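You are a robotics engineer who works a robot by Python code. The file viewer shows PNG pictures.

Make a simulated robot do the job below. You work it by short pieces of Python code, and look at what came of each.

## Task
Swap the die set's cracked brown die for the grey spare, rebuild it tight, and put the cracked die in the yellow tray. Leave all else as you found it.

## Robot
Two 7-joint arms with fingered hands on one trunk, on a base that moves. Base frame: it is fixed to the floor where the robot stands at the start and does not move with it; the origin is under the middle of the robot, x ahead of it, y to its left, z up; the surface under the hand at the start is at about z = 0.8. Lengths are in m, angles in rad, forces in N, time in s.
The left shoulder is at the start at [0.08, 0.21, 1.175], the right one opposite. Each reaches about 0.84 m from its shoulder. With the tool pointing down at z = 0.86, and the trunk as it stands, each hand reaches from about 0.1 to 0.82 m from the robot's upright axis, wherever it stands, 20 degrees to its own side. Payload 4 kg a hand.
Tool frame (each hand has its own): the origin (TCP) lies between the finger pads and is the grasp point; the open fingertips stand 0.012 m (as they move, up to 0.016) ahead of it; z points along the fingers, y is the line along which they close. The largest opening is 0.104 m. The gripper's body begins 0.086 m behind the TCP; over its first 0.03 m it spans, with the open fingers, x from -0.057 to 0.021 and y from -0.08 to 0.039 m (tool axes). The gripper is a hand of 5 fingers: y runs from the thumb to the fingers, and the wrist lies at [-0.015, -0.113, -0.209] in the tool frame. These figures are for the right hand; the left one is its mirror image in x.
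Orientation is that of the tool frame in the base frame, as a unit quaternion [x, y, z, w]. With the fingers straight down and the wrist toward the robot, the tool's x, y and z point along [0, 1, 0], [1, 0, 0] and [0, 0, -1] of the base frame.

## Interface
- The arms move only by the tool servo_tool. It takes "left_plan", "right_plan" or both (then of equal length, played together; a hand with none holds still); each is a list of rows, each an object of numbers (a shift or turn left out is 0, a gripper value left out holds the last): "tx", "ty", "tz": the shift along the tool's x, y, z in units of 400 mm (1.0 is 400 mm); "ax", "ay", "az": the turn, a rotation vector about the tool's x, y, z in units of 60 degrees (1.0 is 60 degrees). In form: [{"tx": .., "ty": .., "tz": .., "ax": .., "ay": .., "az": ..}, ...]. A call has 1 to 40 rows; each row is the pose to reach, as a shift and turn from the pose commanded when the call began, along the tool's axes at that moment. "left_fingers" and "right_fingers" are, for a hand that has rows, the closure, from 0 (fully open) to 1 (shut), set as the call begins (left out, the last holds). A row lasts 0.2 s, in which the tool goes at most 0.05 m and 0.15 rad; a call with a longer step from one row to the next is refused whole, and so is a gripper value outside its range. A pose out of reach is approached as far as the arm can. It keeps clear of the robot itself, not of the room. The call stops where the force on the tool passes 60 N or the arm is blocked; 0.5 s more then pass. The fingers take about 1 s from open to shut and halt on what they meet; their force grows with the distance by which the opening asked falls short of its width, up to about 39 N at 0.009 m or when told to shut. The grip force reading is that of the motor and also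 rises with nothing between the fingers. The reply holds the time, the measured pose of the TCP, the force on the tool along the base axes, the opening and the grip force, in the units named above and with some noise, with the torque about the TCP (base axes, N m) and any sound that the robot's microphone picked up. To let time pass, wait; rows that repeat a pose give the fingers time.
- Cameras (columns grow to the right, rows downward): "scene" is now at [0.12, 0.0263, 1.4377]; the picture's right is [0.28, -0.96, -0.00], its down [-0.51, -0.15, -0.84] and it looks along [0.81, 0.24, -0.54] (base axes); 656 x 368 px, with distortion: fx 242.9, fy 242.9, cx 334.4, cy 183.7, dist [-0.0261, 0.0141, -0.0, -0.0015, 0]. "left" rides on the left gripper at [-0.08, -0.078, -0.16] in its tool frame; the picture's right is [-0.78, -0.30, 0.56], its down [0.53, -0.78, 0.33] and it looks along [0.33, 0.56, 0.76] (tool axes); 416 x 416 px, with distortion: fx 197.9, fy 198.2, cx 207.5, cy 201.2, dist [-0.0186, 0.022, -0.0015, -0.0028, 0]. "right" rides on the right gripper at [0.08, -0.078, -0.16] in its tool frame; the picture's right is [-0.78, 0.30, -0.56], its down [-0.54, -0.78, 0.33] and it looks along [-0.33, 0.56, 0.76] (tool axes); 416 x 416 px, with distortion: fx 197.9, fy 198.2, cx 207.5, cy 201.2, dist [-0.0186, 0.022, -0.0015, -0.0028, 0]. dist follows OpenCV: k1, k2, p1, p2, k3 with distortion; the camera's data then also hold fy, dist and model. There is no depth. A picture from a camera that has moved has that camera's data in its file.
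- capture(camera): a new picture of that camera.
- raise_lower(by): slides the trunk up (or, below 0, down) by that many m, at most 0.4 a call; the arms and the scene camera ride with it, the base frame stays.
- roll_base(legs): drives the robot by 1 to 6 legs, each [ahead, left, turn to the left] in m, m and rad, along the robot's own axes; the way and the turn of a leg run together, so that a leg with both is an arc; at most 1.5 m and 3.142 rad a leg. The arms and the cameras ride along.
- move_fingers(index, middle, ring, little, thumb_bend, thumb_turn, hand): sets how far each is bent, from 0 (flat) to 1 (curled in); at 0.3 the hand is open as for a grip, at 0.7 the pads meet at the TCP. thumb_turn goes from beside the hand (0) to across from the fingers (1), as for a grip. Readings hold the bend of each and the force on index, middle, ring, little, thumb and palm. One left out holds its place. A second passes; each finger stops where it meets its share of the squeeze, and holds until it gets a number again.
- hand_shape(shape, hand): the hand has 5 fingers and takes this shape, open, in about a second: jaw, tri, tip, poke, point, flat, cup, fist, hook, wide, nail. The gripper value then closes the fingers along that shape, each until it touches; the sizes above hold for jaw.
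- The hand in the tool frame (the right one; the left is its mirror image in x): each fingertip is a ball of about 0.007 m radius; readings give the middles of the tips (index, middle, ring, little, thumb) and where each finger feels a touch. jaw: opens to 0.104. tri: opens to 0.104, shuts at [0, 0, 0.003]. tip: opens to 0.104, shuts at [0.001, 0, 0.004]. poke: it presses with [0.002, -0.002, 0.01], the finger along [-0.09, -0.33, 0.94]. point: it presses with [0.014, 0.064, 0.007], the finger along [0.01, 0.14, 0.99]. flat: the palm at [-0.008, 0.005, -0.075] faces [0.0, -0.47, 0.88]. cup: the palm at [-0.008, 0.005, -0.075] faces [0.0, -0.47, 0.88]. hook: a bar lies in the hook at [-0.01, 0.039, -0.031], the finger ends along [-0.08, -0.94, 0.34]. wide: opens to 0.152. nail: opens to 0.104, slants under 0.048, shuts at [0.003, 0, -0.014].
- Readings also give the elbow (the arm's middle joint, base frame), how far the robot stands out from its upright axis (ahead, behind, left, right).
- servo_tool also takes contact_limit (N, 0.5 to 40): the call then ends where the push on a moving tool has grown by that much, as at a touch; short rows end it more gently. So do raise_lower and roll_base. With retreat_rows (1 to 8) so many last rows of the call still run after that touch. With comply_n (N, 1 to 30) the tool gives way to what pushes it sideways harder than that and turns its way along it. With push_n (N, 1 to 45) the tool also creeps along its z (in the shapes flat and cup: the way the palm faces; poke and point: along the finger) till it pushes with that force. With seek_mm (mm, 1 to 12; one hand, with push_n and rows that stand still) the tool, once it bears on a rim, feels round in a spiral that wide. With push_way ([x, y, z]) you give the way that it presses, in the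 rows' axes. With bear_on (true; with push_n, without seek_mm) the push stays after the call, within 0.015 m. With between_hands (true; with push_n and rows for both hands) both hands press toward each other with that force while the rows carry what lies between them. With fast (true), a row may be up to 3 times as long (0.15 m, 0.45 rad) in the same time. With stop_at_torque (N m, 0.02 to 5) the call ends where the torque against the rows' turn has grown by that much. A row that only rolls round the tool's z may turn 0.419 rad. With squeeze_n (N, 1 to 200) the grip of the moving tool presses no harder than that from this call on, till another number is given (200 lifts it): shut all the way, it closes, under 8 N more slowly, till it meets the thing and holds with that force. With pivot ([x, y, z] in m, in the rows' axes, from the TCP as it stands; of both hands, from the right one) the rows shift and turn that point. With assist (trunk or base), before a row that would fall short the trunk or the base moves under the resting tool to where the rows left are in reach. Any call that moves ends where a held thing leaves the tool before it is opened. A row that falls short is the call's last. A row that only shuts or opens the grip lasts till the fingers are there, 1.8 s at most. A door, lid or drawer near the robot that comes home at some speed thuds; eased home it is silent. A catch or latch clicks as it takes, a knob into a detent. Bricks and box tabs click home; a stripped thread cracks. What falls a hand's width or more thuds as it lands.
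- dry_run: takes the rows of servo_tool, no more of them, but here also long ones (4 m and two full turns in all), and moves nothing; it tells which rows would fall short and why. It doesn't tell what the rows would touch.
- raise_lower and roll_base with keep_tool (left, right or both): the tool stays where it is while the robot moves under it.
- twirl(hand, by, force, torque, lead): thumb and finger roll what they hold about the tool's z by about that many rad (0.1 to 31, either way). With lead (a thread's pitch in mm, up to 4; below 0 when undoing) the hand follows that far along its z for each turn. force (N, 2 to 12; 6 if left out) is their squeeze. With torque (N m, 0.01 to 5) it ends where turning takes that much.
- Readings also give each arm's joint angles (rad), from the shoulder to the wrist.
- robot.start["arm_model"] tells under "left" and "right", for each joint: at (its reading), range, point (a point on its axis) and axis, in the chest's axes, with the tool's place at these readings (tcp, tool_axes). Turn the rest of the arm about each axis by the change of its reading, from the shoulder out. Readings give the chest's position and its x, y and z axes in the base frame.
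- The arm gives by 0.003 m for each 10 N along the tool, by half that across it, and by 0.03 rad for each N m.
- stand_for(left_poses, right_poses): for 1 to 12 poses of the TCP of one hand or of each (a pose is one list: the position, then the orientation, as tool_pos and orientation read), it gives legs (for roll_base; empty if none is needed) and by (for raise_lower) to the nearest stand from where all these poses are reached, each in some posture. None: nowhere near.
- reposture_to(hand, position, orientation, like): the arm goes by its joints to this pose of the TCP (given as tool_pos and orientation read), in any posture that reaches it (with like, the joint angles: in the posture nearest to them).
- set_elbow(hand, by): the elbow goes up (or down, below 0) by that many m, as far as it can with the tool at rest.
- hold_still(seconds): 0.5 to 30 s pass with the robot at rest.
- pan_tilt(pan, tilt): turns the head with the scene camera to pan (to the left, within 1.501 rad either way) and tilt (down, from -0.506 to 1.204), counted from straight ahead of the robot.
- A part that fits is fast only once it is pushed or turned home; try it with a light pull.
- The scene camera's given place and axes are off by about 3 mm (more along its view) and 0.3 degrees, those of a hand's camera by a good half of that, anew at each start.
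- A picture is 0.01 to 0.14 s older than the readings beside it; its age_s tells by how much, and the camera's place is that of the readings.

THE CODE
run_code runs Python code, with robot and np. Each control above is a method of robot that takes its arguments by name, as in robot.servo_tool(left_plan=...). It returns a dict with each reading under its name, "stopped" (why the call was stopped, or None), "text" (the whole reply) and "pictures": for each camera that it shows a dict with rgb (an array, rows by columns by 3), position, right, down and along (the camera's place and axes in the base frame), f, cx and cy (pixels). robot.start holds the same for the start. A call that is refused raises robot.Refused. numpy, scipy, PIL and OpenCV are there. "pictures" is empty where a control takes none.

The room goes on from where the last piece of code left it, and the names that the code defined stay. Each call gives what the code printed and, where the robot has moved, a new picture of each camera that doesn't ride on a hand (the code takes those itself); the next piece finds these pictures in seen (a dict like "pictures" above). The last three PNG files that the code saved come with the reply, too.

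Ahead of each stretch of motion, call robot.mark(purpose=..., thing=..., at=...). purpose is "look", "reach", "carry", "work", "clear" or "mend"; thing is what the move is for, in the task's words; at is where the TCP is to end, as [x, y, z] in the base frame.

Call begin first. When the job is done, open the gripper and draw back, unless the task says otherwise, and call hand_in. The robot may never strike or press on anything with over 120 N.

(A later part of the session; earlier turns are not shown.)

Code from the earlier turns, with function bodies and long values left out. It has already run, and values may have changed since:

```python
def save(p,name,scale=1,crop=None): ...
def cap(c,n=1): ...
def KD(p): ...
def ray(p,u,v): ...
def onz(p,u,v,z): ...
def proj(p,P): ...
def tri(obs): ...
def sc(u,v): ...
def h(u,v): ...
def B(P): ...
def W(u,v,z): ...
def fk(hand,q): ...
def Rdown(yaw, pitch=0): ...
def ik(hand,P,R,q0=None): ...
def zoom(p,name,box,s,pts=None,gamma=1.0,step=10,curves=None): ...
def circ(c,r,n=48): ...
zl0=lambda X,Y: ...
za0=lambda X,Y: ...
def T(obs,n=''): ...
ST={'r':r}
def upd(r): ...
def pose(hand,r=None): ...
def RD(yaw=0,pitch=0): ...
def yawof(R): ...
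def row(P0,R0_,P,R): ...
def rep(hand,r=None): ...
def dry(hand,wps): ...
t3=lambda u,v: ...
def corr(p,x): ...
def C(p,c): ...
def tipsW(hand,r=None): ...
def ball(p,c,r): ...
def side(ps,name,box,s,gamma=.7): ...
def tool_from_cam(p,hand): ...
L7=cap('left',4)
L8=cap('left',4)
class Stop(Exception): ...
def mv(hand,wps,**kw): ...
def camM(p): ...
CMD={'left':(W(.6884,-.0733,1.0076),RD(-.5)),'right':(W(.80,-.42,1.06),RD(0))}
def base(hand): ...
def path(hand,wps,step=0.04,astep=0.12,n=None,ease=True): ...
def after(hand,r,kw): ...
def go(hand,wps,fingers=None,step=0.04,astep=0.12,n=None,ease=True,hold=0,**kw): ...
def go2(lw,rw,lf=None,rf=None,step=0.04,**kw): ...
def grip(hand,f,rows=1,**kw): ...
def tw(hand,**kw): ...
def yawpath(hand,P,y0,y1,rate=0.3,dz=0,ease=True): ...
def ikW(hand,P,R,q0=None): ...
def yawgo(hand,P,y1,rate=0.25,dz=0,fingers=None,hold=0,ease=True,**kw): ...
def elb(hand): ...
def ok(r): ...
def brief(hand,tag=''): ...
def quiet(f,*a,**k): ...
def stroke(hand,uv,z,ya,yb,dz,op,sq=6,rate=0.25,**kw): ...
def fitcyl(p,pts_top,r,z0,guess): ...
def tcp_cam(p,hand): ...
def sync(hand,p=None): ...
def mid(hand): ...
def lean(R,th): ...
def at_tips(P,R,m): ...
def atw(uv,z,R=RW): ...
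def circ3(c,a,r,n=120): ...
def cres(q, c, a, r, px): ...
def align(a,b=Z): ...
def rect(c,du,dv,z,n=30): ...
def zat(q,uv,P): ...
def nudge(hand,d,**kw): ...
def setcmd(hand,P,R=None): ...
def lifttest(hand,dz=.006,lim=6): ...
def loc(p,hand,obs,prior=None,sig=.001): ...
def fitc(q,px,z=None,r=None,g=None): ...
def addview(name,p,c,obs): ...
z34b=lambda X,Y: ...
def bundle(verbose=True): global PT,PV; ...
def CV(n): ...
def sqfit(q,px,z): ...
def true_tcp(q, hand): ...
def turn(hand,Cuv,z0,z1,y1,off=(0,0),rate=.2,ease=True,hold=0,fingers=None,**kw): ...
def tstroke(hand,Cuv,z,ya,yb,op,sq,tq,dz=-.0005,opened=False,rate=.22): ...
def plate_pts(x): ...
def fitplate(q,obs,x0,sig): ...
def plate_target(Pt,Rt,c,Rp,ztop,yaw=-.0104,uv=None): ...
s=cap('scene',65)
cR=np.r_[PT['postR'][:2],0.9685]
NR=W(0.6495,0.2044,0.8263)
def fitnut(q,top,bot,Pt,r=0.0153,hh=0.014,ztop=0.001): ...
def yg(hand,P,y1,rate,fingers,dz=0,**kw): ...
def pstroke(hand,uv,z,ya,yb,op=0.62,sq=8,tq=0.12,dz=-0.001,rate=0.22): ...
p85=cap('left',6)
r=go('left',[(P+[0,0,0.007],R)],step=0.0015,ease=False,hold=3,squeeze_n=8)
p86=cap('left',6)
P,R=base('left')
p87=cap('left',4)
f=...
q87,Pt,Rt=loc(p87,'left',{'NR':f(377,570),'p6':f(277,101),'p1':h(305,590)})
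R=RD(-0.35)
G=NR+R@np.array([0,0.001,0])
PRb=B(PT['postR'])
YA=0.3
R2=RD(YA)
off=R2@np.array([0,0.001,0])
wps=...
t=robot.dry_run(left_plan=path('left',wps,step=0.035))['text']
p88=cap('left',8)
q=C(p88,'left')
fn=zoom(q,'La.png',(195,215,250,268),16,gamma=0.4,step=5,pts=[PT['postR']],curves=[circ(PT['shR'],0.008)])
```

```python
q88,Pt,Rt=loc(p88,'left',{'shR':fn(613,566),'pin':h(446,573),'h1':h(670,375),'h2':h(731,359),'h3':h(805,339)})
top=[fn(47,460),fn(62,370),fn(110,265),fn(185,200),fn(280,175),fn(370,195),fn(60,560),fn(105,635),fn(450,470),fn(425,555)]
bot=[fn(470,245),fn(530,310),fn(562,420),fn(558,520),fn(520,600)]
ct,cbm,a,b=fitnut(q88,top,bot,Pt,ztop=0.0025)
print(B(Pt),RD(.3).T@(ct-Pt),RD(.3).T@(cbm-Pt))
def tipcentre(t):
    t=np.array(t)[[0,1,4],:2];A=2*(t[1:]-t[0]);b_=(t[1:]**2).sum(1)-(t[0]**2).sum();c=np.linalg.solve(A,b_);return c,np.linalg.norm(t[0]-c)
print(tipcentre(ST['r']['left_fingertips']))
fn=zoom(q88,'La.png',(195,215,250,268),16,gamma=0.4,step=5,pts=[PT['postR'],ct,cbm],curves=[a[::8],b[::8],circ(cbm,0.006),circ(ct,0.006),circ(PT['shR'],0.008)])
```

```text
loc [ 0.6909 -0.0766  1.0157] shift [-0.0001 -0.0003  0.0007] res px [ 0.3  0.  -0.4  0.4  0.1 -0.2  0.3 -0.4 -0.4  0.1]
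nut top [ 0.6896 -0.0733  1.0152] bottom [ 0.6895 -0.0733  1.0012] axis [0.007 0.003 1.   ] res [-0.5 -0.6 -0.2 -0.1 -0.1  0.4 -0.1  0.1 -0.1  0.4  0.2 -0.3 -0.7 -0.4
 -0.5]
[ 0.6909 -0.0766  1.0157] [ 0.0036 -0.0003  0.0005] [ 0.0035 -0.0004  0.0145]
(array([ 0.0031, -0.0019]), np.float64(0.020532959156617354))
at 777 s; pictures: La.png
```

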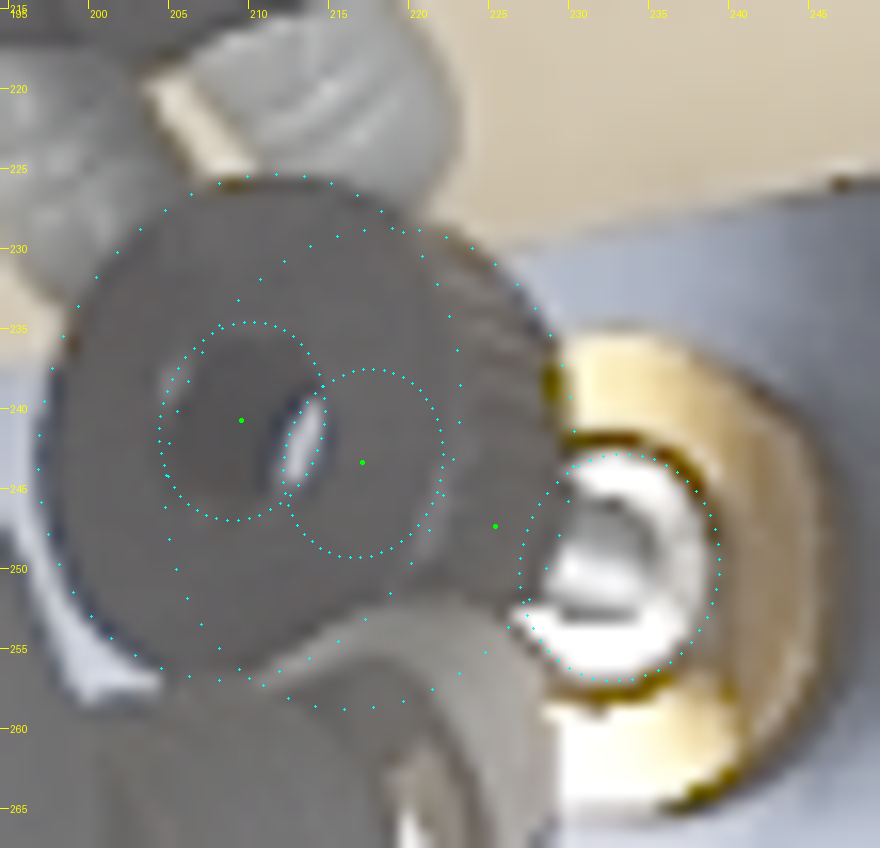

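```python
R=RD(0.3);setcmd('left',Pt,pose('left')[1])
OFF=np.array([0.0027,-0.0016,0])
P1=PT['postR']-R@OFF;print(B(P1))
ok(go('left',[(np.r_[P1[:2],1.005],R),(np.r_[P1[:2],0.9945],R)],step=0.004,ease=False,contact_limit=6,squeeze_n=8,hold=2))
print(ST['r'].get('left_mean force'))
r=go('left',[(np.r_[P1[:2],0.9885],R)],step=0.001,ease=False,hold=3,squeeze_n=8)
print(ST['r']['left_fingertips'],r.get('left_mean force'))
p89=cap('left',6)
side([p88,p89],'b.png',(190,210,255,275),9,gamma=.45)
```

```text
[ 0.6902 -0.0762  0.9853]
t=779.0 left B[ 0.69   -0.075   0.9944] yaw 0.304 zax [-0.004 -0.002 -1.   ] F[ 0.1 -0.6  0. ] M[-0.03 -0.04  0.  ] w 0.0219 g 8.4 ff [6.2, 3.7, 0.1, 0.0, 7.8, 0.0] stop=None
   > left joints allow a turn about the tool's z of: [3.491, -0.175]
[0.93, -0.88, -0.05]
t=781.0 left B[ 0.6888 -0.0744  0.9884] yaw 0.301 zax [-0.004 -0.002 -1.   ] F[ 4.2 -2.4 -1.3] M[ 0.03  0.   -0.05] w 0.0218 g 7.9 ff [7.4, 4.6, 0.0, 0.0, 7.9, 0.0] stop=None
   > left joints allow a turn about the tool's z of: [3.665, -0.175]
[[-0.0096, 0.0163, 0.0036], [0.0086, 0.0189, 0.0039], [0.0248, -0.0047, -0.0656], [0.0368, -0.0048, -0.0707], [-0.0018, -0.0213, 0.0035]] [4.21, -1.91, -0.64]
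at 781 s; pictures: scene, b.png
```

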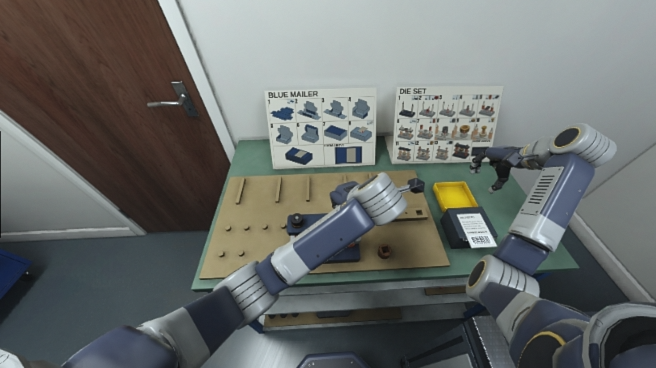

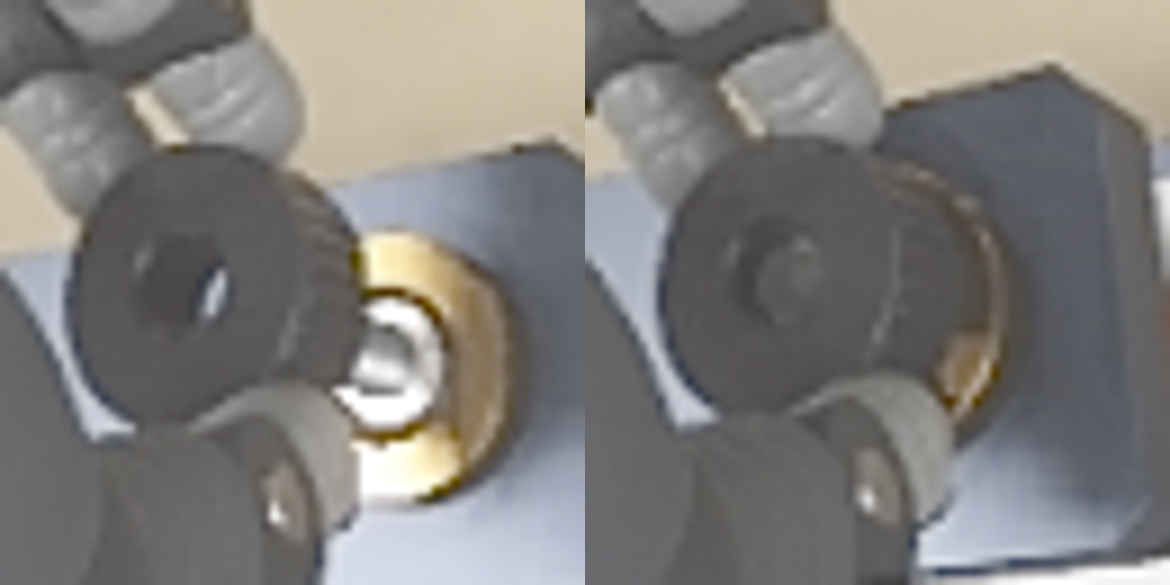

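```python
r=nudge('left',(0.0014,-0.0006,-0.003),step=0.001,ease=False,hold=3,squeeze_n=8)
print(ST['r']['left_fingertips'],r.get('left_mean force'),ST['r']['left_joint angles'])
p90=cap('left',6)
side([p89,p90],'b.png',(190,210,255,275),9,gamma=.45)
print(B(tcp_cam(p90,'left')[0]))
```

```text
t=782.5 left B[ 0.6902 -0.0748  0.9874] yaw 0.304 zax [-0.004 -0.002 -1.   ] F[ 0.  -1.2  3.4] M[-0.01  0.02  0.01] w 0.0223 g 8.4 ff [5.5, 4.2, 0.0, 0.1, 9.6, 0.0] stop=None
   > left joints allow a turn about the tool's z of: [3.491, -1.92]
[[-0.0096, 0.0163, 0.0036], [0.0085, 0.0177, 0.0041], [0.0248, -0.0047, -0.0656], [0.0368, -0.0048, -0.0707], [-0.0008, -0.0226, 0.0028]] [0.23, -1.69, 3.18] [-0.398, 0.737, -0.677, 1.491, -0.192, -1.902, 1.208]
[ 0.6902 -0.0762  0.9878]
at 783 s; pictures: scene, b.png
```

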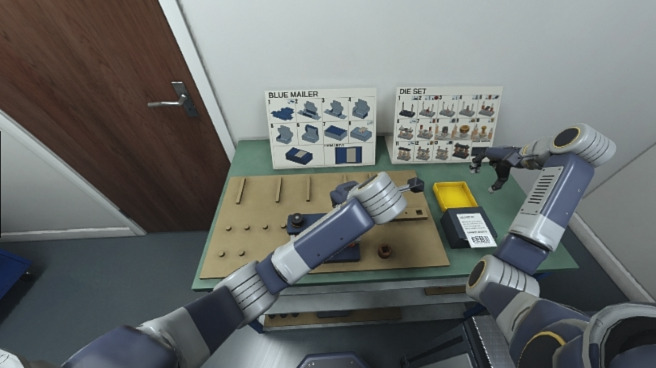

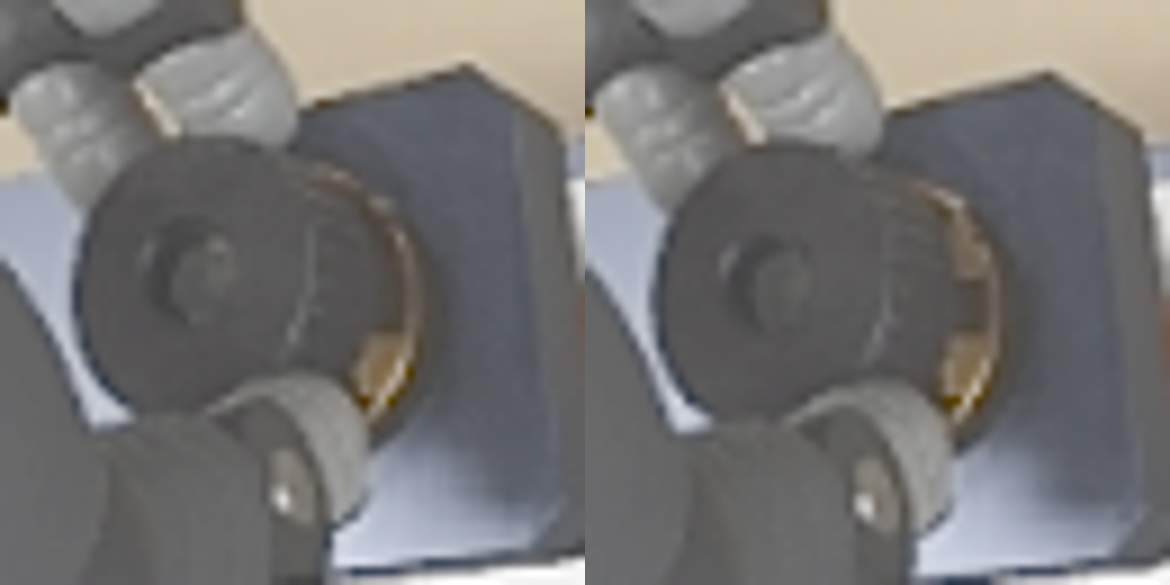

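```python
P,R=base('left');print(B(P))
AXR=np.array([0.6893,-0.0752])
robot.mark(purpose="work",thing="right nut: screw on",at=W(*AXR,0.981).tolist())
r=turn('left',AXR,P[2],P[2]-0.0004,-1.4,off=OFF[:2],rate=0.115,hold=2,squeeze_n=8,stop_at_torque=0.15);brief('left');elb('left')
print(ST['r']['left_fingertips'],r.get('left_mean force'))
p91=cap('left',6)
P,R=base('left')
r=go('left',[(P+[0,0,0.005],R)],step=0.0015,ease=False,hold=2,squeeze_n=8)
print(ST['r']['left_fingertips'],r.get('left_mean force'))
p92=cap('left',6)
side([p90,p91,p92],'b.png',(190,210,255,275),7,gamma=.45)
```

```text
[ 0.6916 -0.0768  0.9855]
 t=786.0 B[ 0.6854 -0.075   0.9862] yaw -1.40 F[-0.2  1.3  2.2] M[ 0.03 -0.02  0.04] w 0.0224 ff [4.6, 4.6, 0.0, 0.0, 9.1, 0.0] el [0.5  0.23 1.05] None []
elbow [0.504  0.2315 1.0459] [0.033, 0.75, -0.709, 1.482, 0.873, -1.487, -0.545]
[[-0.0094, 0.0146, 0.0038], [0.0079, 0.0185, 0.0041], [0.0248, -0.0047, -0.0656], [0.0368, -0.0048, -0.0707], [0.0002, -0.0219, 0.0027]] [-0.21, 0.59, 3.16]
t=787.3 left B[ 0.6855 -0.0756  0.9883] yaw -1.395 zax [ 0.     0.002 -1.   ] F[-1.7  0.1 -8.2] M[-0.03  0.02  0.  ] w 0.0217 g 8.1 ff [4.5, 3.4, 0.0, 0.0, 7.7, 0.0] stop=None
   > left joints allow a turn about the tool's z of: [1.92, -1.92]
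[[-0.0098, 0.0158, 0.0043], [0.0079, 0.0185, 0.0041], [0.0248, -0.0047, -0.0656], [0.0368, -0.0048, -0.0707], [0.0002, -0.0219, 0.0027]] [-0.65, -0.14, -7.59]
at 787 s; pictures: scene, b.png
```

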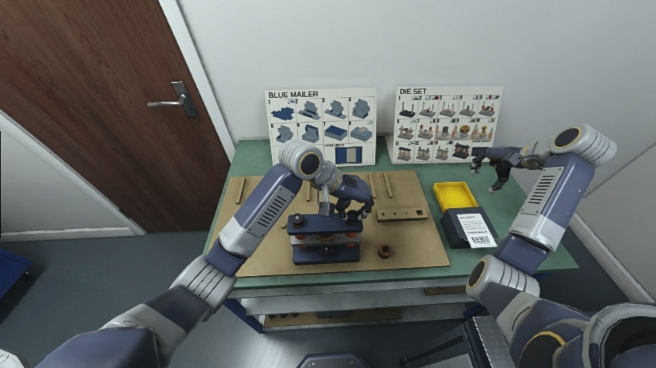

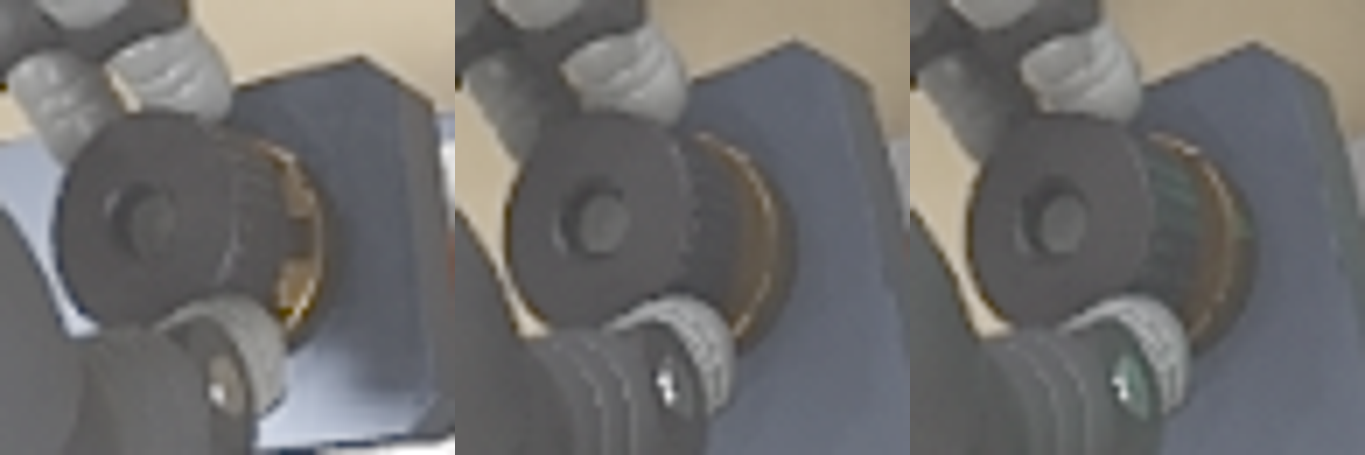

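```python
P,R=base('left');z=0.9865
nst=1;tot=1.7
for i in range(5):
    r=pstroke('left',AXR,z,0.25,-1.55,dz=-0.0006,tq=0.12,sq=8);nst+=1
    if r['stopped']:break
    tot+=1.8;z-=0.00057
print(nst,tot,z,ST['r']['left_fingertips']);elb('left')
p93=cap('left',6)
side([p92,p93],'b.png',(190,210,255,275),9,gamma=.45)
```

```text
open 0.0384 t=794.0 B[ 0.687  -0.0743  0.9857] yaw -1.55 F[-0.8 -0.7  0.1] M[-0.    0.04  0.05] w 0.0251 ff [4.5, 3.7, 0.0, 0.0, 7.5, 0.0] el [0.51 0.23 1.05] None []
open 0.0385 t=799.8 B[ 0.6895 -0.0747  0.986 ] yaw -1.55 F[-0.1  0.7 -0.4] M[ 0.02 -0.01  0.01] w 0.0254 ff [3.3, 4.0, 0.0, 0.0, 7.3, 0.1] el [0.51 0.23 1.06] None []
open 0.0383 t=805.8 B[ 0.6885 -0.0751  0.9851] yaw -1.55 F[-0.2  0.3  0.6] M[-0.01  0.    0.03] w 0.0232 ff [2.7, 3.6, 0.0, 0.0, 5.8, 0.0] el [0.51 0.23 1.06] None []
open 0.0384 t=811.8 B[ 0.688  -0.0728  0.9843] yaw -1.55 F[ 0.7  0.2 -0.2] M[0.02 0.04 0.04] w 0.0248 ff [3.7, 4.9, 0.1, 0.0, 7.8, 0.0] el [0.51 0.23 1.05] None []
open 0.0394 t=817.9 B[ 0.6887 -0.0742  0.9837] yaw -1.55 F[-1.2 -0.1  0.6] M[0.03 0.02 0.01] w 0.0263 ff [4.0, 3.8, 0.0, 0.0, 6.9, 0.0] el [0.51 0.24 1.06] None []
6 10.700000000000001 0.9836500000000002 [[-0.0086, 0.0185, 0.0041], [0.0086, 0.0179, 0.0024], [0.0247, -0.0053, -0.0649], [0.0367, -0.0064, -0.0702], [-0.0001, -0.0213, 0.0028]]
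elbow [0.5115 0.2356 1.0585] [0.058, 0.813, -0.756, 1.393, 1.009, -1.496, -0.7]
at 818 s; pictures: scene, b.png
```

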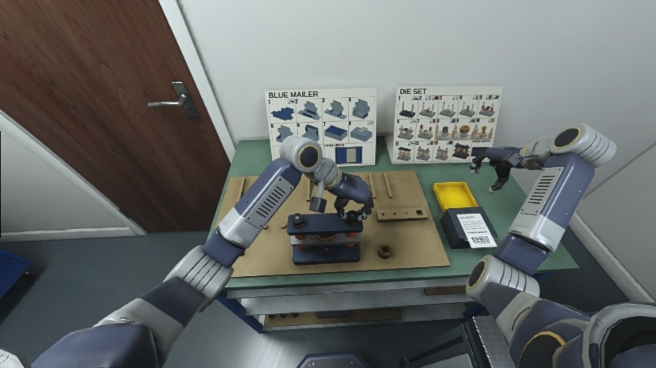

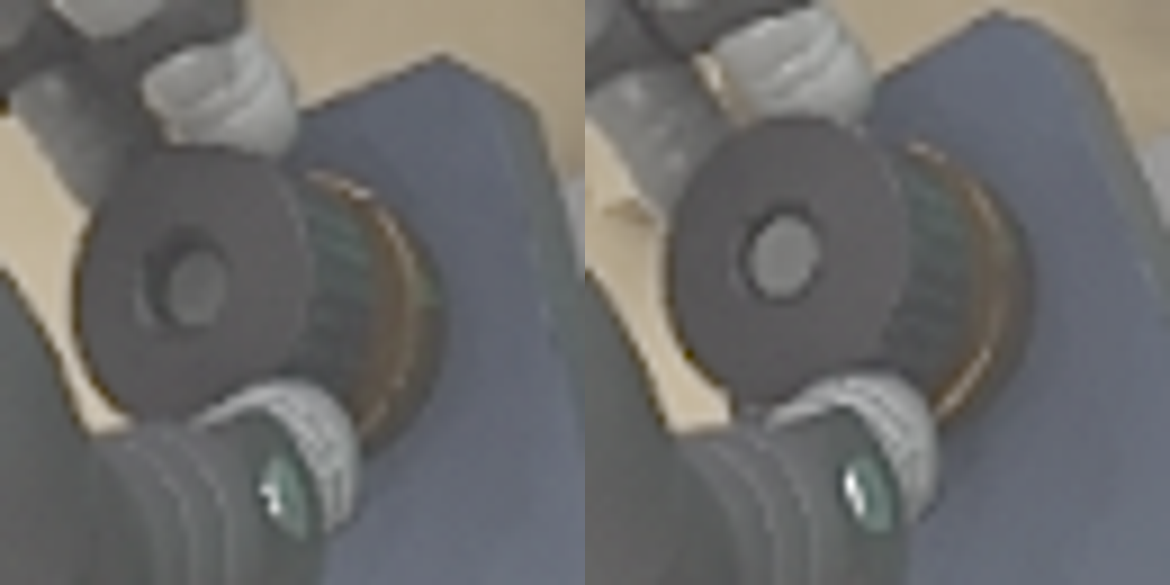

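```python
for i in range(8):
    r=pstroke('left',AXR,z,0.25,-1.55,dz=-0.0005,tq=0.11,sq=8);nst+=1
    if r['stopped'] or abs(r['left_moment'][2])>0.09:break
    tot+=1.8;z=max(z-0.0005,0.9808)
print(nst,tot,z,ST['r']['left_fingertips']);elb('left');rep('left')
p94=cap('left',6)
side([p93,p94],'b.png',(190,210,255,275),9,gamma=.45)
```

```text
open 0.0396 t=824.0 B[ 0.6884 -0.0744  0.9841] yaw -1.55 F[ 0.9 -0.3  0.3] M[-0.01  0.    0.03] w 0.0258 ff [2.2, 3.6, 0.0, 0.0, 5.5, 0.1] el [0.51 0.23 1.06] None []
open 0.0391 t=830.1 B[ 0.6883 -0.0733  0.982 ] yaw -1.56 F[ 0.2 -3.  -0.6] M[-0.03  0.03  0.04] w 0.0271 ff [3.6, 5.3, 0.1, 0.1, 6.0, 0.1] el [0.52 0.24 1.06] None []
open 0.0395 t=836.4 B[ 0.6885 -0.074   0.9824] yaw -1.55 F[ 2.3 -0.2  0. ] M[-0.01  0.    0.06] w 0.0244 ff [3.7, 4.2, 0.0, 0.1, 7.1, 0.0] el [0.52 0.25 1.06] None []
open 0.0391 t=842.5 B[ 0.6889 -0.0732  0.9812] yaw -1.55 F[-0.5 -2.1 -0.6] M[ 0.02 -0.01  0.01] w 0.0257 ff [3.1, 3.6, 0.0, 0.0, 4.6, 0.0] el [0.52 0.25 1.06] None []
open 0.0394 t=848.8 B[ 0.6888 -0.0735  0.9816] yaw -1.55 F[-0.7 -2.3 -0.2] M[ 0.01 -0.02  0.  ] w 0.024 ff [3.8, 5.5, 0.0, 0.0, 7.4, 0.0] el [0.52 0.24 1.06] None []
open 0.0388 t=855.0 B[ 0.6882 -0.0727  0.9799] yaw -1.55 F[ 1.8 -0.5  0.6] M[-0.01 -0.03  0.01] w 0.0255 ff [4.0, 3.6, 0.1, 0.0, 6.8, 0.0] el [0.52 0.25 1.06] None []
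open 0.0384 t=861.9 B[ 0.6873 -0.073   0.9812] yaw -1.55 F[-0.8  1.6  0.4] M[0.03 0.02 0.02] w 0.0261 ff [3.8, 4.0, 0.1, 0.0, 7.9, 0.0] el [0.52 0.25 1.07] None []
open 0.0392 t=867.6 B[ 0.6867 -0.0743  0.9819] yaw -1.55 F[2.7 0.2 0.1] M[ 0.01 -0.01  0.03] w 0.0249 ff [3.3, 3.8, 0.1, 0.1, 6.7, 0.0] el [0.52 0.25 1.07] None []
14 25.100000000000005 0.9808 [[-0.0095, 0.018, 0.0038], [0.0085, 0.0175, 0.003], [0.025, -0.0056, -0.0646], [0.037, -0.0052, -0.0695], [0.0012, -0.0207, 0.0032]]
elbow [0.5179 0.2483 1.067 ] [0.113, 0.845, -0.866, 1.398, 1.066, -1.436, -0.67]
t=867.6 left B[ 0.6867 -0.0743  0.9819] yaw -1.551 zax [ 0.002  0.002 -1.   ] F[2.7 0.2 0.1] M[ 0.01 -0.01  0.03] w 0.0249 g 8.2 ff [3.3, 3.8, 0.1, 0.1, 6.7, 0.0] stop=None
   > left joints allow a turn about the tool's z of: [1.745, -2.094]
at 868 s; pictures: scene, b.png
```

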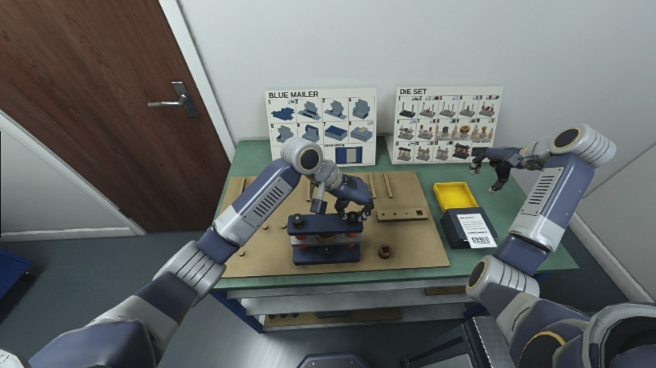

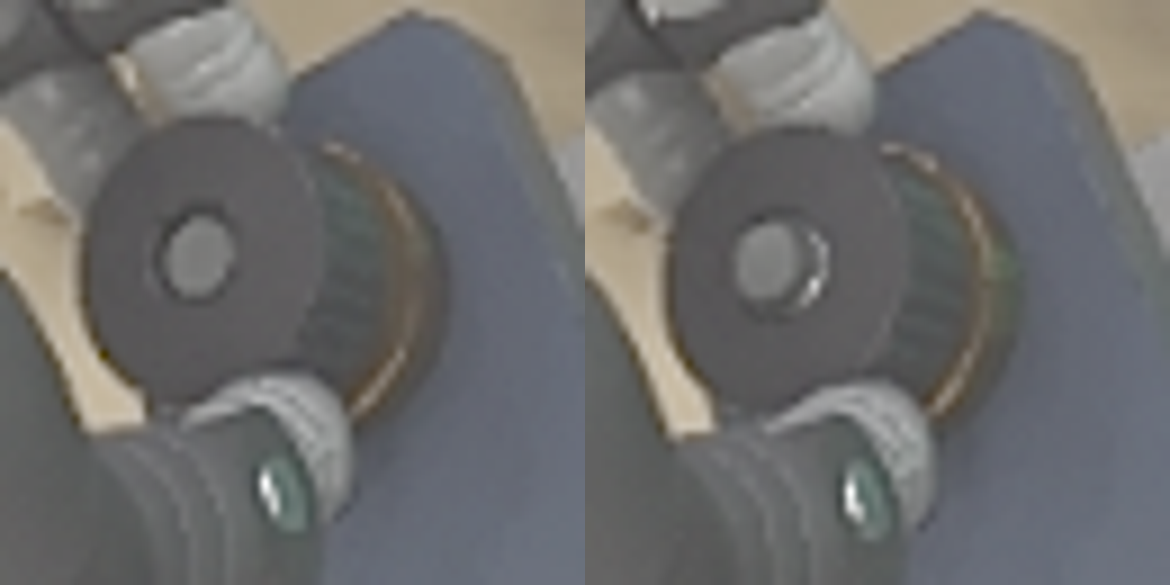

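```python
AXR=np.array([0.6895,-0.0755]);z=0.9805
for i in range(4):
    r=pstroke('left',AXR,z,0.25,-1.55,dz=-0.0004,tq=0.11,sq=9);nst+=1
    if r['stopped'] or abs(r['left_moment'][2])>0.09:break
    tot+=1.8;z=max(z-0.0004,0.9800)
print(nst,tot,z,ST['r']['left_fingertips']);elb('left');rep('left')
p95=cap('left',6)
side([p94,p95],'b.png',(190,210,255,275),9,gamma=.45)
```

```text
open 0.0391 t=873.6 B[ 0.6881 -0.0745  0.9807] yaw -1.52 F[ 2.5 -1.1  0.3] M[-0.   -0.02  0.15] w 0.0245 ff [4.5, 5.7, 0.0, 0.0, 8.3, 0.0] el [0.52 0.25 1.07] stopped in row 10 (left hand): the torque grew by the amount asked; the commanded pose is now the measured one []
15 25.100000000000005 0.9805 [[-0.0092, 0.0197, 0.0046], [0.009, 0.0178, 0.0038], [0.0255, -0.0038, -0.0662], [0.0375, -0.0064, -0.0705], [-0.0022, -0.0214, 0.003]]
elbow [0.5198 0.2523 1.0653] [0.115, 0.836, -0.86, 1.41, 1.047, -1.433, -0.641]
t=873.6 left B[ 0.6881 -0.0745  0.9807] yaw -1.519 zax [-0.002 -0.002 -1.   ] F[ 2.5 -1.1  0.3] M[-0.   -0.02  0.15] w 0.0245 g 9.1 ff [4.5, 5.7, 0.0, 0.0, 8.3, 0.0] stop=stopped in row 10 (left hand): the torque grew by the amount asked; the commanded pose is now the measured one
   > left joints allow a turn about the tool's z of: [1.745, -2.094]
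   > stopped in row 10 (left hand): the torque grew by the amount asked; the commanded pose is now the measured one
at 874 s; pictures: scene, b.png
```

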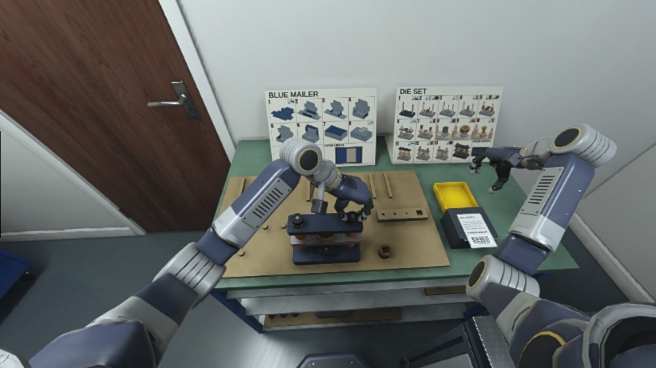

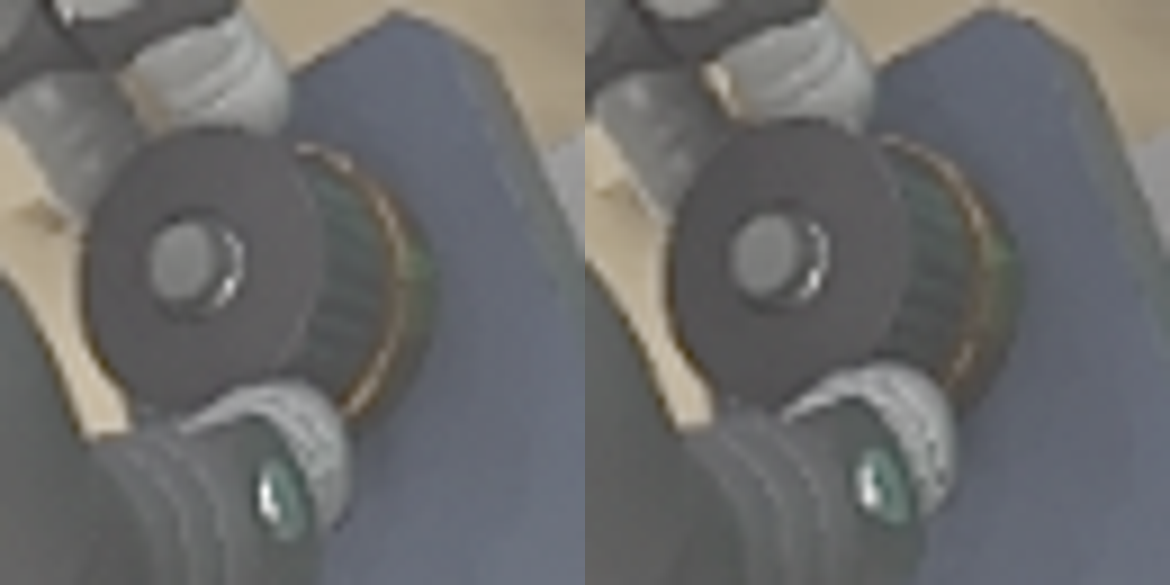

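```python
robot.mark(purpose="work",thing="right nut: tighten",at=W(*AXR,0.9805).tolist())
Pm,Rm=pose('left');CMD['left']=(Pm,Rm);y=yawof(Rm)
ok(quiet(grip,'left',1.0,squeeze_n=24));brief('left')
for k in range(4):
    y-=0.07
    P,R=base('left')
    rows=[dict(az=(0.035*(i+1))/np.radians(60)) for i in range(2)];rows+=[rows[-1]]*2
    r=upd(robot.servo_tool(left_plan=rows,squeeze_n=24,stop_at_torque=0.25));CMD['left']=None;brief('left');print(r['left_fingertips'],r.get('left_mean torque'),r.get('left_mean moment'))
    if r['stopped'] or abs(r['left_moment'][2])>0.32:break
print(r['text'])
```

```text
t=874.3 B[ 0.6878 -0.0742  0.9805] yaw -1.52 F[ 0.5 -0.2  0. ] M[-0.02 -0.01  0.14] w 0.0222 ff [10.6, 10.0, 0.0, 0.0, 20.7, 0.1] el [0.52 0.25 1.07] None []
 t=875.4 B[ 0.6881 -0.0742  0.9805] yaw -1.59 F[ 0.3  0.  -0.1] M[0.05 0.03 0.16] w 0.0211 ff [11.9, 13.4, 0.0, 0.0, 22.0, 0.1] el [0.52 0.25 1.07] None []
[[-0.009, 0.0182, 0.0039], [0.0092, 0.0179, 0.0026], [0.0261, -0.0037, -0.0654], [0.0365, -0.0061, -0.0707], [-0.0011, -0.0196, 0.003]] None None
 t=876.3 B[ 0.6882 -0.0742  0.9805] yaw -1.66 F[-1.9 -0.4 -0.3] M[-0.01  0.01  0.17] w 0.0211 ff [11.9, 13.3, 0.0, 0.1, 21.9, 0.0] el [0.52 0.25 1.07] None []
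[[-0.009, 0.0182, 0.0039], [0.0092, 0.0179, 0.0026], [0.0261, -0.0037, -0.0654], [0.0365, -0.0061, -0.0707], [-0.0011, -0.0196, 0.003]] None None
 t=877.4 B[ 0.6881 -0.0741  0.9806] yaw -1.72 F[1.7 0.4 0.4] M[-0.02 -0.03  0.23] w 0.0209 ff [11.4, 14.6, 0.0, 0.0, 22.0, 0.1] el [0.53 0.25 1.08] None []
[[-0.009, 0.0182, 0.0039], [0.0092, 0.0179, 0.0026], [0.0261, -0.0037, -0.0654], [0.0365, -0.0061, -0.0707], [-0.0011, -0.0196, 0.003]] None None
 t=878.2 B[ 0.6883 -0.0741  0.9805] yaw -1.79 F[-0.3 -0.   0.5] M[-0.03  0.02  0.25] w 0.0209 ff [12.2, 13.8, 0.0, 0.0, 22.0, 0.1] el [0.53 0.24 1.08] None []
[[-0.009, 0.0182, 0.0039], [0.0092, 0.0179, 0.0026], [0.0261, -0.0037, -0.0654], [0.0365, -0.0061, -0.0707], [0.0002, -0.0201, 0.0032]] None None
time_s: 878.2
left_tool_pos: [0.6873, 0.0827, 0.9805]
left_orientation: [1.0, 0.003, 0.001, 0.0]
left_force: [-0.3, -0.1, 0.5]
left_mean force: [-0.44, -0.32, 0.01]
left_moment: [-0.03, 0.01, 0.25]
left_gripper_width: 0.0209
left_grasp_force: 24.6
left_shape: tri
left_bend: [0.61, 0.62, 1.0, 1.0, 0.6, 1.0]
left_finger forces: [12.2, 13.8, 0.0, 0.0, 22.0, 0.1]
left_fingertips: [[-0.009, 0.0182, 0.0039], [0.0092, 0.0179, 0.0026], [0.0261, -0.0037, -0.0654], [0.0365, -0.0061, -0.0707], [0.0002, -0.0201, 0.0032]]
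left_touch: [[-0.0064, 0.0136, 0.0036], [0.0074, 0.014, 0.0043], -, -, [-0.001, -0.0155, 0.0026]]
left_joint angles: [0.07, 0.909, -0.843, 1.264, 1.203, -1.513, -0.934]
left_elbow: [0.4663, 0.3567, 1.0831]
right_tool_pos: [0.8428, -0.2666, 1.0161]
right_orientation: [0.561, 0.828, 0.0, -0.002]
right_force: [0.4, -0.5, 0.1]
right_mean force: [0.13, -0.12, 0.21]
right_moment: [0.03, -0.01, -0.01]
right_gripper_width: 0.0579
right_grasp_force: 0.1
right_shape: tri
right_bend: [0.47, 0.48, 0.95, 0.96, 0.48, 1.0]
right_finger forces: [0.1, 0.0, 0.0, 0.0, 0.0, 0.0]
right_fingertips: [[0.009, 0.0363, 0.003], [-0.0078, 0.0361, 0.0038], [-0.0251, -0.0066, -0.0555], [-0.0357, -0.009, -0.0615], [-0.0003, -0.0368, 0.0033]]
right_joint angles: [0.627, 0.782, 0.061, 1.36, 0.426, -1.67, -0.693]
right_elbow: [0.5226, -0.2098, 1.0478]
left joints allow a turn about the tool's z of: [1.571, -2.269]
trunk travel left (down, up): [-0.651, 0.189]
robot x, y, heading: [0.2233, 0.0541, 0.221]
stands out: [0.608, 0.27, 0.312, 0.534]
chest position: [0.2234, 0.0525, 1.2754]
chest axes: [[0.9758, 0.2185, -0.0029], [-0.2185, 0.9758, 0.0011], [0.0031, -0.0005, 1.0]]
head pan, tilt: [-0.051, 0.852]
at 878 s; pictures: scene
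```

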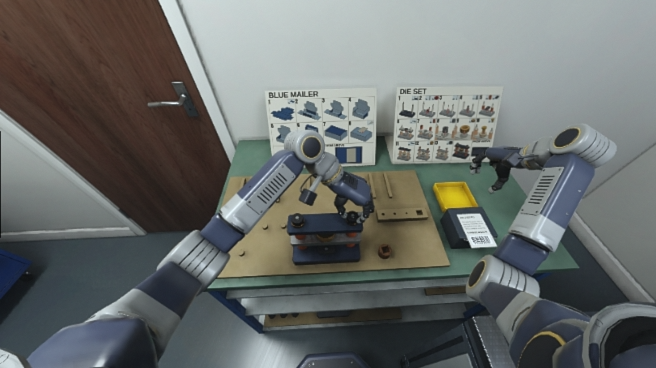

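```python
rows=[dict(az=(0.04*(i+1))/np.radians(60)) for i in range(11)];rows+=[rows[-1]]*2
r=upd(robot.servo_tool(left_plan=rows,squeeze_n=24,stop_at_torque=0.15));CMD['left']=None;rep('left');print(r['left_fingertips']);elb('left')
p96=cap('left',6)
side([p95,p96],'b.png',(190,210,255,275),9,gamma=.45)
```

```text
t=882.5 left B[ 0.6892 -0.078   0.9798] yaw -2.239 zax [-0.006 -0.013 -1.   ] F[  5.4 -11.4  -0.5] M[-0.06  0.09  0.07] w 0.0132 g 23.8 ff [14.2, 6.9, 0.1, 0.0, 19.2, 0.0] stop=None
   > left joints allow a turn about the tool's z of: [1.047, -2.793]
[[-0.0096, 0.0164, 0.0052], [0.009, 0.0121, 0.0023], [0.0261, -0.0037, -0.0654], [0.0365, -0.0061, -0.0707], [0.0139, -0.0086, -0.0009]]
elbow [0.5632 0.2097 1.1161] [-0.054, 1.047, -0.829, 0.974, 1.372, -1.686, -1.398]
at 883 s; pictures: scene, b.png
```

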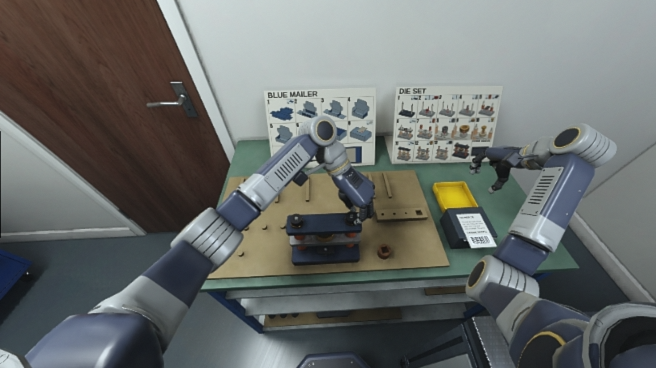

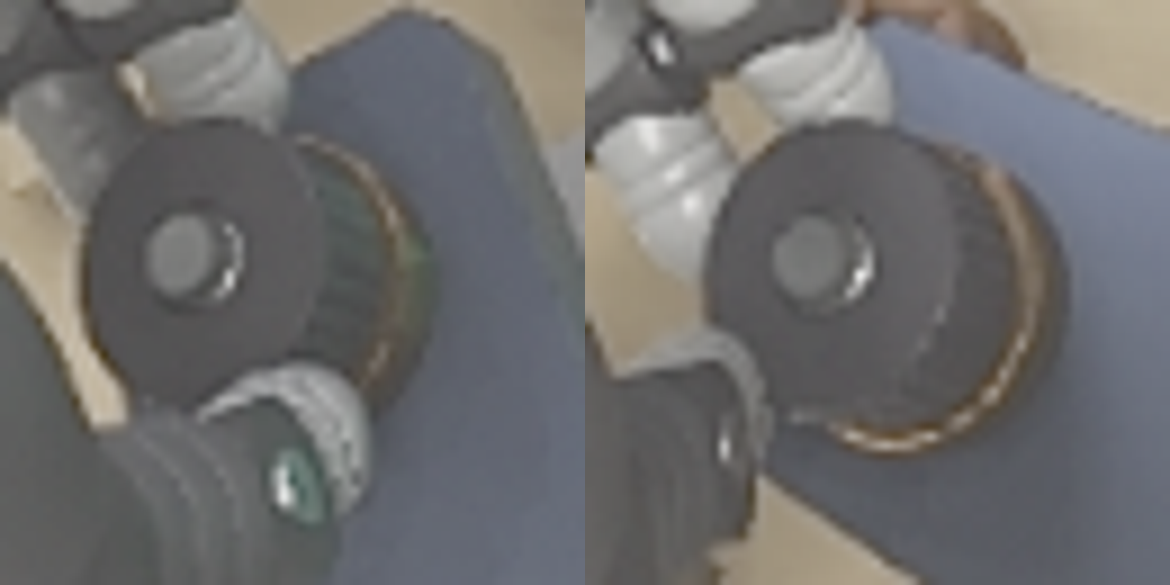

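```python
robot.mark(purpose="mend",thing="right nut: regrip after the thumb slipped",at=W(*AXR,0.9805).tolist())
ok(quiet(grip,'left',0.58,squeeze_n=24));brief('left');print(ST['r']['left_fingertips'])
p97=cap('left',6);Pm,Rm=pose('left');Pc,_=tcp_cam(p97,'left');print(B(Pm),B(Pc))
q=C(p97,'left')
f=zoom(q,'La.png',(185,205,265,285),10,gamma=0.5,pts=[PT['postR']],curves=[circ(np.r_[cR[:2],0.9825],0.015)])
save(p97,'l.png',2)
```

```text
t=884.1 B[ 0.6885 -0.0784  0.9792] yaw -2.24 F[ 0.4 -0.4  0.4] M[0.04 0.01 0.01] w 0.044 ff [0.0, 0.0, 0.1, 0.0, 0.0, 0.1] el [0.56 0.21 1.11] None []
[[-0.0079, 0.0289, 0.0043], [0.0099, 0.0286, 0.0042], [0.0252, -0.0061, -0.0562], [0.036, -0.0083, -0.0617], [-0.0002, -0.0301, 0.0028]]
[ 0.6885 -0.0784  0.9792] [ 0.6897 -0.0795  0.9815]
at 884 s; pictures: scene, La.png, l.png
```

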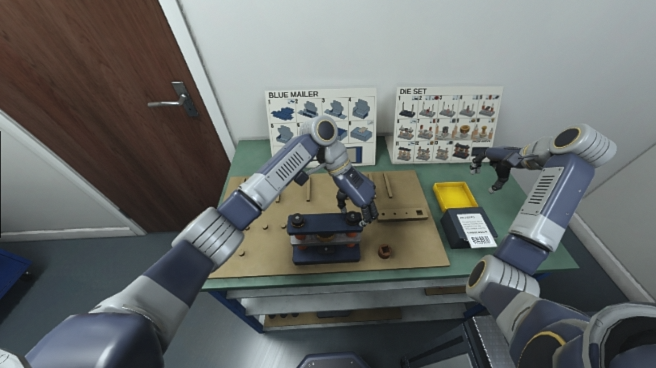

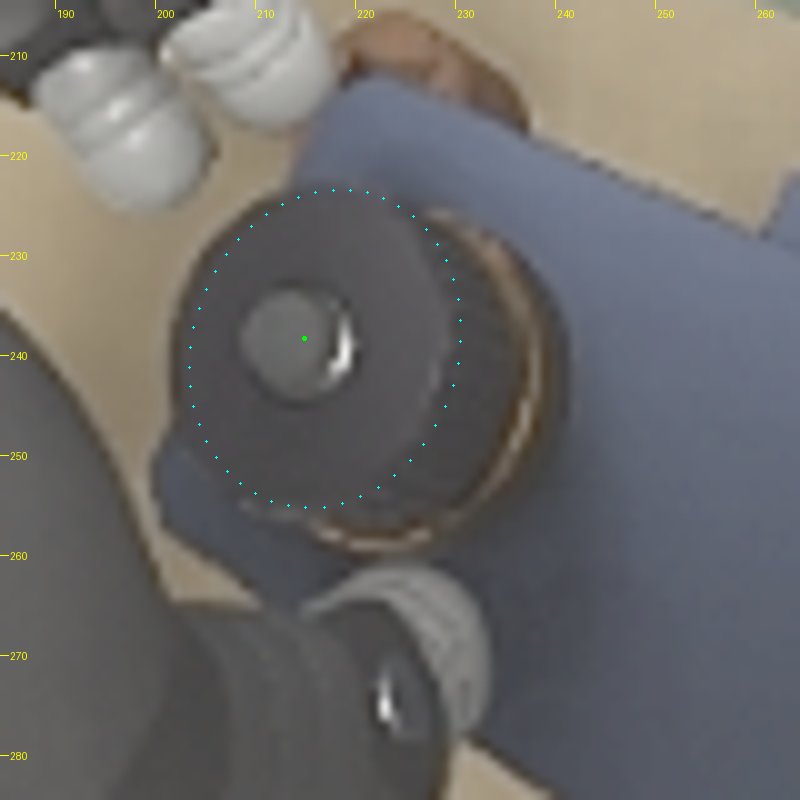

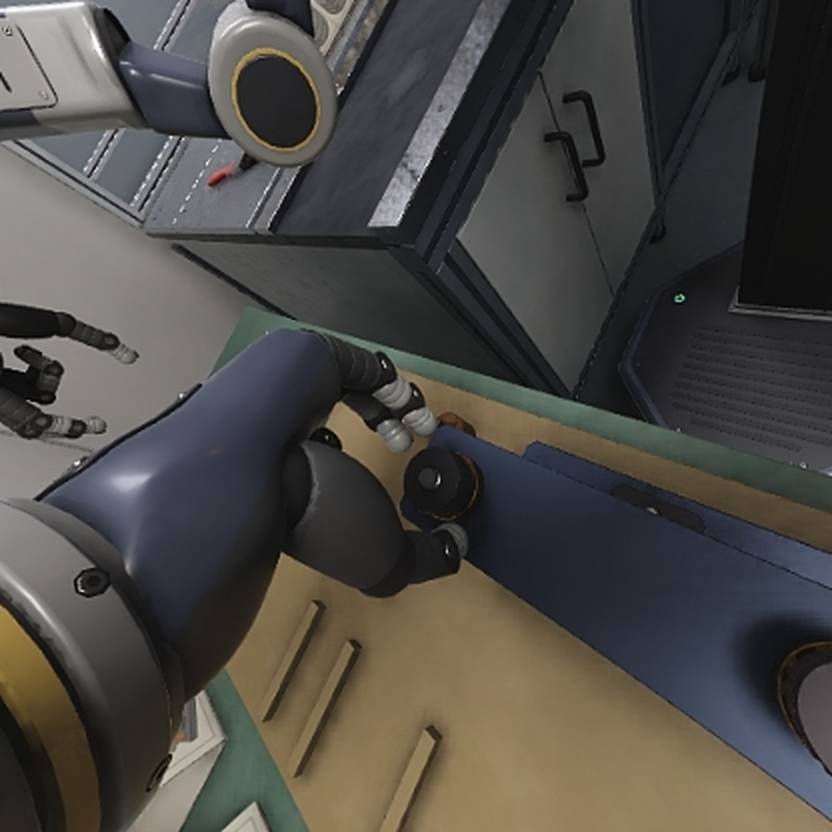

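```python
s2=cap('scene',8)
side([s,s2],'a.png',(280,205,400,275),6)
Pt=(Pm+Pc)/2
q=C(p97,'left');q['position']=q['position']+(Pt-Pc)
X=onz(q,*f(286,339),0.9853);print(B(X),B(Pt),B(X-Pt))
import cv2
def shift(a,b,box):
    x0,y0,x1,y1=box
    A=cv2.cvtColor(a['rgb'],cv2.COLOR_RGB2GRAY).astype(np.float32)[y0:y1,x0:x1];Bq=cv2.cvtColor(b['rgb'],cv2.COLOR_RGB2GRAY).astype(np.float32)[y0:y1,x0:x1]
    w=np.eye(2,3,dtype=np.float32);cv2.findTransformECC(A,Bq,w,cv2.MOTION_TRANSLATION,(3,200,1e-6),None,1);return w[:,2].round(2)
print('set',shift(s,s2,(288,243,368,270)),'die',shift(s,s2,(372,240,398,264)),'box',shift(s,s2,(435,185,500,255)),'corner',shift(s,s2,(190,262,260,295)))
```

```text
[ 0.688  -0.0746  0.9853] [ 0.6891 -0.0789  0.9804] [-0.0011  0.0044  0.0049]
Traceback (most recent call last):
  File "code149", line 12, in <module>
    print('set',shift(s,s2,(288,243,368,270)),'die',shift(s,s2,(372,240,398,264)),'box',shift(s,s2,(435,185,500,255)),'corner',shift(s,s2,(190,262,260,295)))
                                                                                                                               ~~~~~^^^^^^^^^^^^^^^^^^^^^^^^
  File "code149", line 11, in shift
    w=np.eye(2,3,dtype=np.float32);cv2.findTransformECC(A,Bq,w,cv2.MOTION_TRANSLATION,(3,200,1e-6),None,1);return w[:,2].round(2)
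                                   ~~~~~~~~~~~~~~~~~~~~^^^^^^^^^^^^^^^^^^^^^^^^^^^^^^^^^^^^^^^^^^^^^^^^^^^
cv2.error: OpenCV(4.12.0) /io/opencv/modules/video/src/ecc.cpp:589: error: (-7:Iterations do not converge) The algorithm stopped before its convergence. The correlation is going to be minimized. Images may be uncorrelated or non-overlapped in function 'findTransformECC'
at 884 s; pictures: a.png
```

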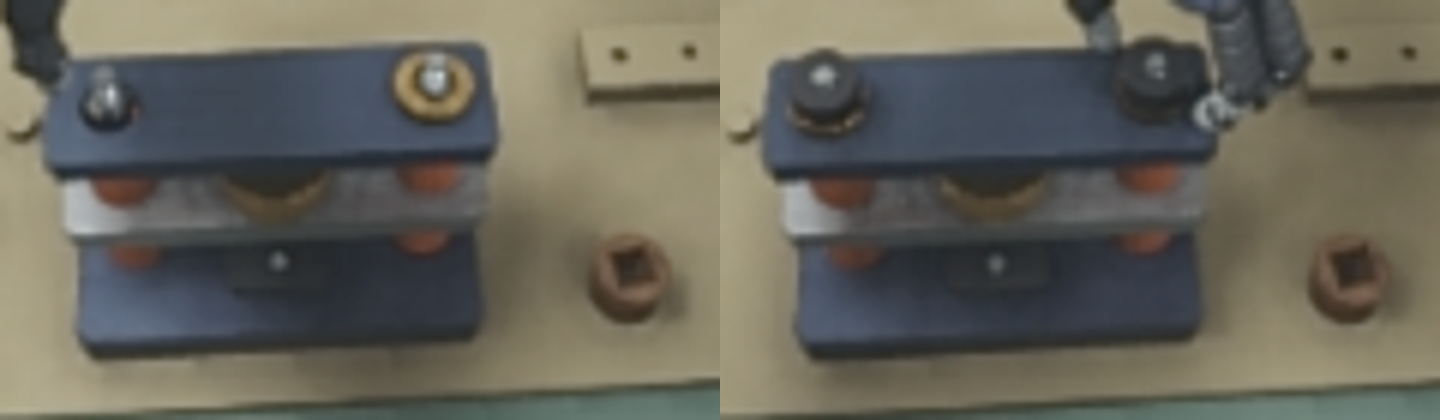

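```python
setcmd('left',Pt,Rm)
AXR=np.array([0.6880,-0.0745])
ok(quiet(yawgo,'left',W(*AXR,0.9795),-0.7,rate=0.14,hold=1));brief('left')
robot.mark(purpose="work",thing="right nut: tighten",at=W(*AXR,0.9795).tolist())
ok(quiet(grip,'left',1.0,squeeze_n=34));brief('left');print(ST['r']['left_fingertips'],tipcentre(ST['r']['left_fingertips']))
p98=cap('left',6)
def snug(n,da=0.05,lim=0.36,sq=34):
    for k in range(n):
        rows=[dict(az=(da/2*(i+1))/np.radians(60)) for i in range(2)];rows+=[rows[-1]]
        r=upd(robot.servo_tool(left_plan=rows,squeeze_n=sq));CMD['left']=None;brief('left');print(r['left_fingertips'][4])
        if r['stopped'] or abs(r['left_moment'][2])>lim or abs(r['left_fingertips'][4][0])>0.005:break
snug(4)
p99=cap('left',6)
side([p98,p99],'b.png',(190,210,255,275),9,gamma=.45)
```

```text
t=886.8 B[ 0.6854 -0.069   0.9785] yaw -0.70 F[-0.4 -0.3 -0.2] M[ 0.02 -0.    0.01] w 0.0438 ff [0.0, 0.1, 0.0, 0.0, 0.1, 0.0] el [0.48 0.24 1.03] None []
 t=888.3 B[ 0.6859 -0.0687  0.9786] yaw -0.70 F[ 0.5 -0.4  0.2] M[-0.05 -0.09 -0.03] w 0.0254 ff [7.9, 8.2, 0.0, 0.0, 16.2, 0.0] el [0.48 0.24 1.03] None []
[[-0.0077, 0.0216, 0.0025], [0.0087, 0.0191, 0.0031], [0.0253, -0.0074, -0.0581], [0.036, -0.0075, -0.0641], [0.0009, -0.0128, 0.0015]] (array([-0.0019,  0.0048]), np.float64(0.01779906620020592))
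 t=889.5 B[ 0.687  -0.0681  0.9795] yaw -0.75 F[0.5 0.7 0. ] M[-0.09 -0.05  0.04] w 0.0201 ff [14.8, 11.6, 0.0, 0.1, 27.3, 0.0] el [0.48 0.24 1.03] None []
[-0.0011, -0.012, 0.0018]
 t=890.2 B[ 0.6877 -0.0662  0.9804] yaw -0.79 F[1.6 2.4 1.2] M[-0.01 -0.14  0.12] w 0.0195 ff [15.3, 15.7, 0.0, 0.0, 28.7, 0.0] el [0.48 0.24 1.03] None []
[-0.0018, -0.0118, 0.0016]
 t=891.2 B[ 0.6883 -0.066   0.9805] yaw -0.84 F[2.2 1.5 0. ] M[-0.03 -0.19  0.19] w 0.0193 ff [15.5, 15.9, 0.1, 0.1, 28.7, 0.0] el [0.48 0.24 1.03] None []
[-0.0025, -0.0129, 0.0022]
 t=891.9 B[ 0.6882 -0.0659  0.9805] yaw -0.89 F[ 2.7  1.3 -0.8] M[-0.03 -0.23  0.28] w 0.0198 ff [16.8, 19.5, 0.1, 0.0, 28.1, 0.0] el [0.48 0.24 1.03] None []
[-0.0035, -0.0124, 0.0024]
at 892 s; pictures: scene, b.png
```

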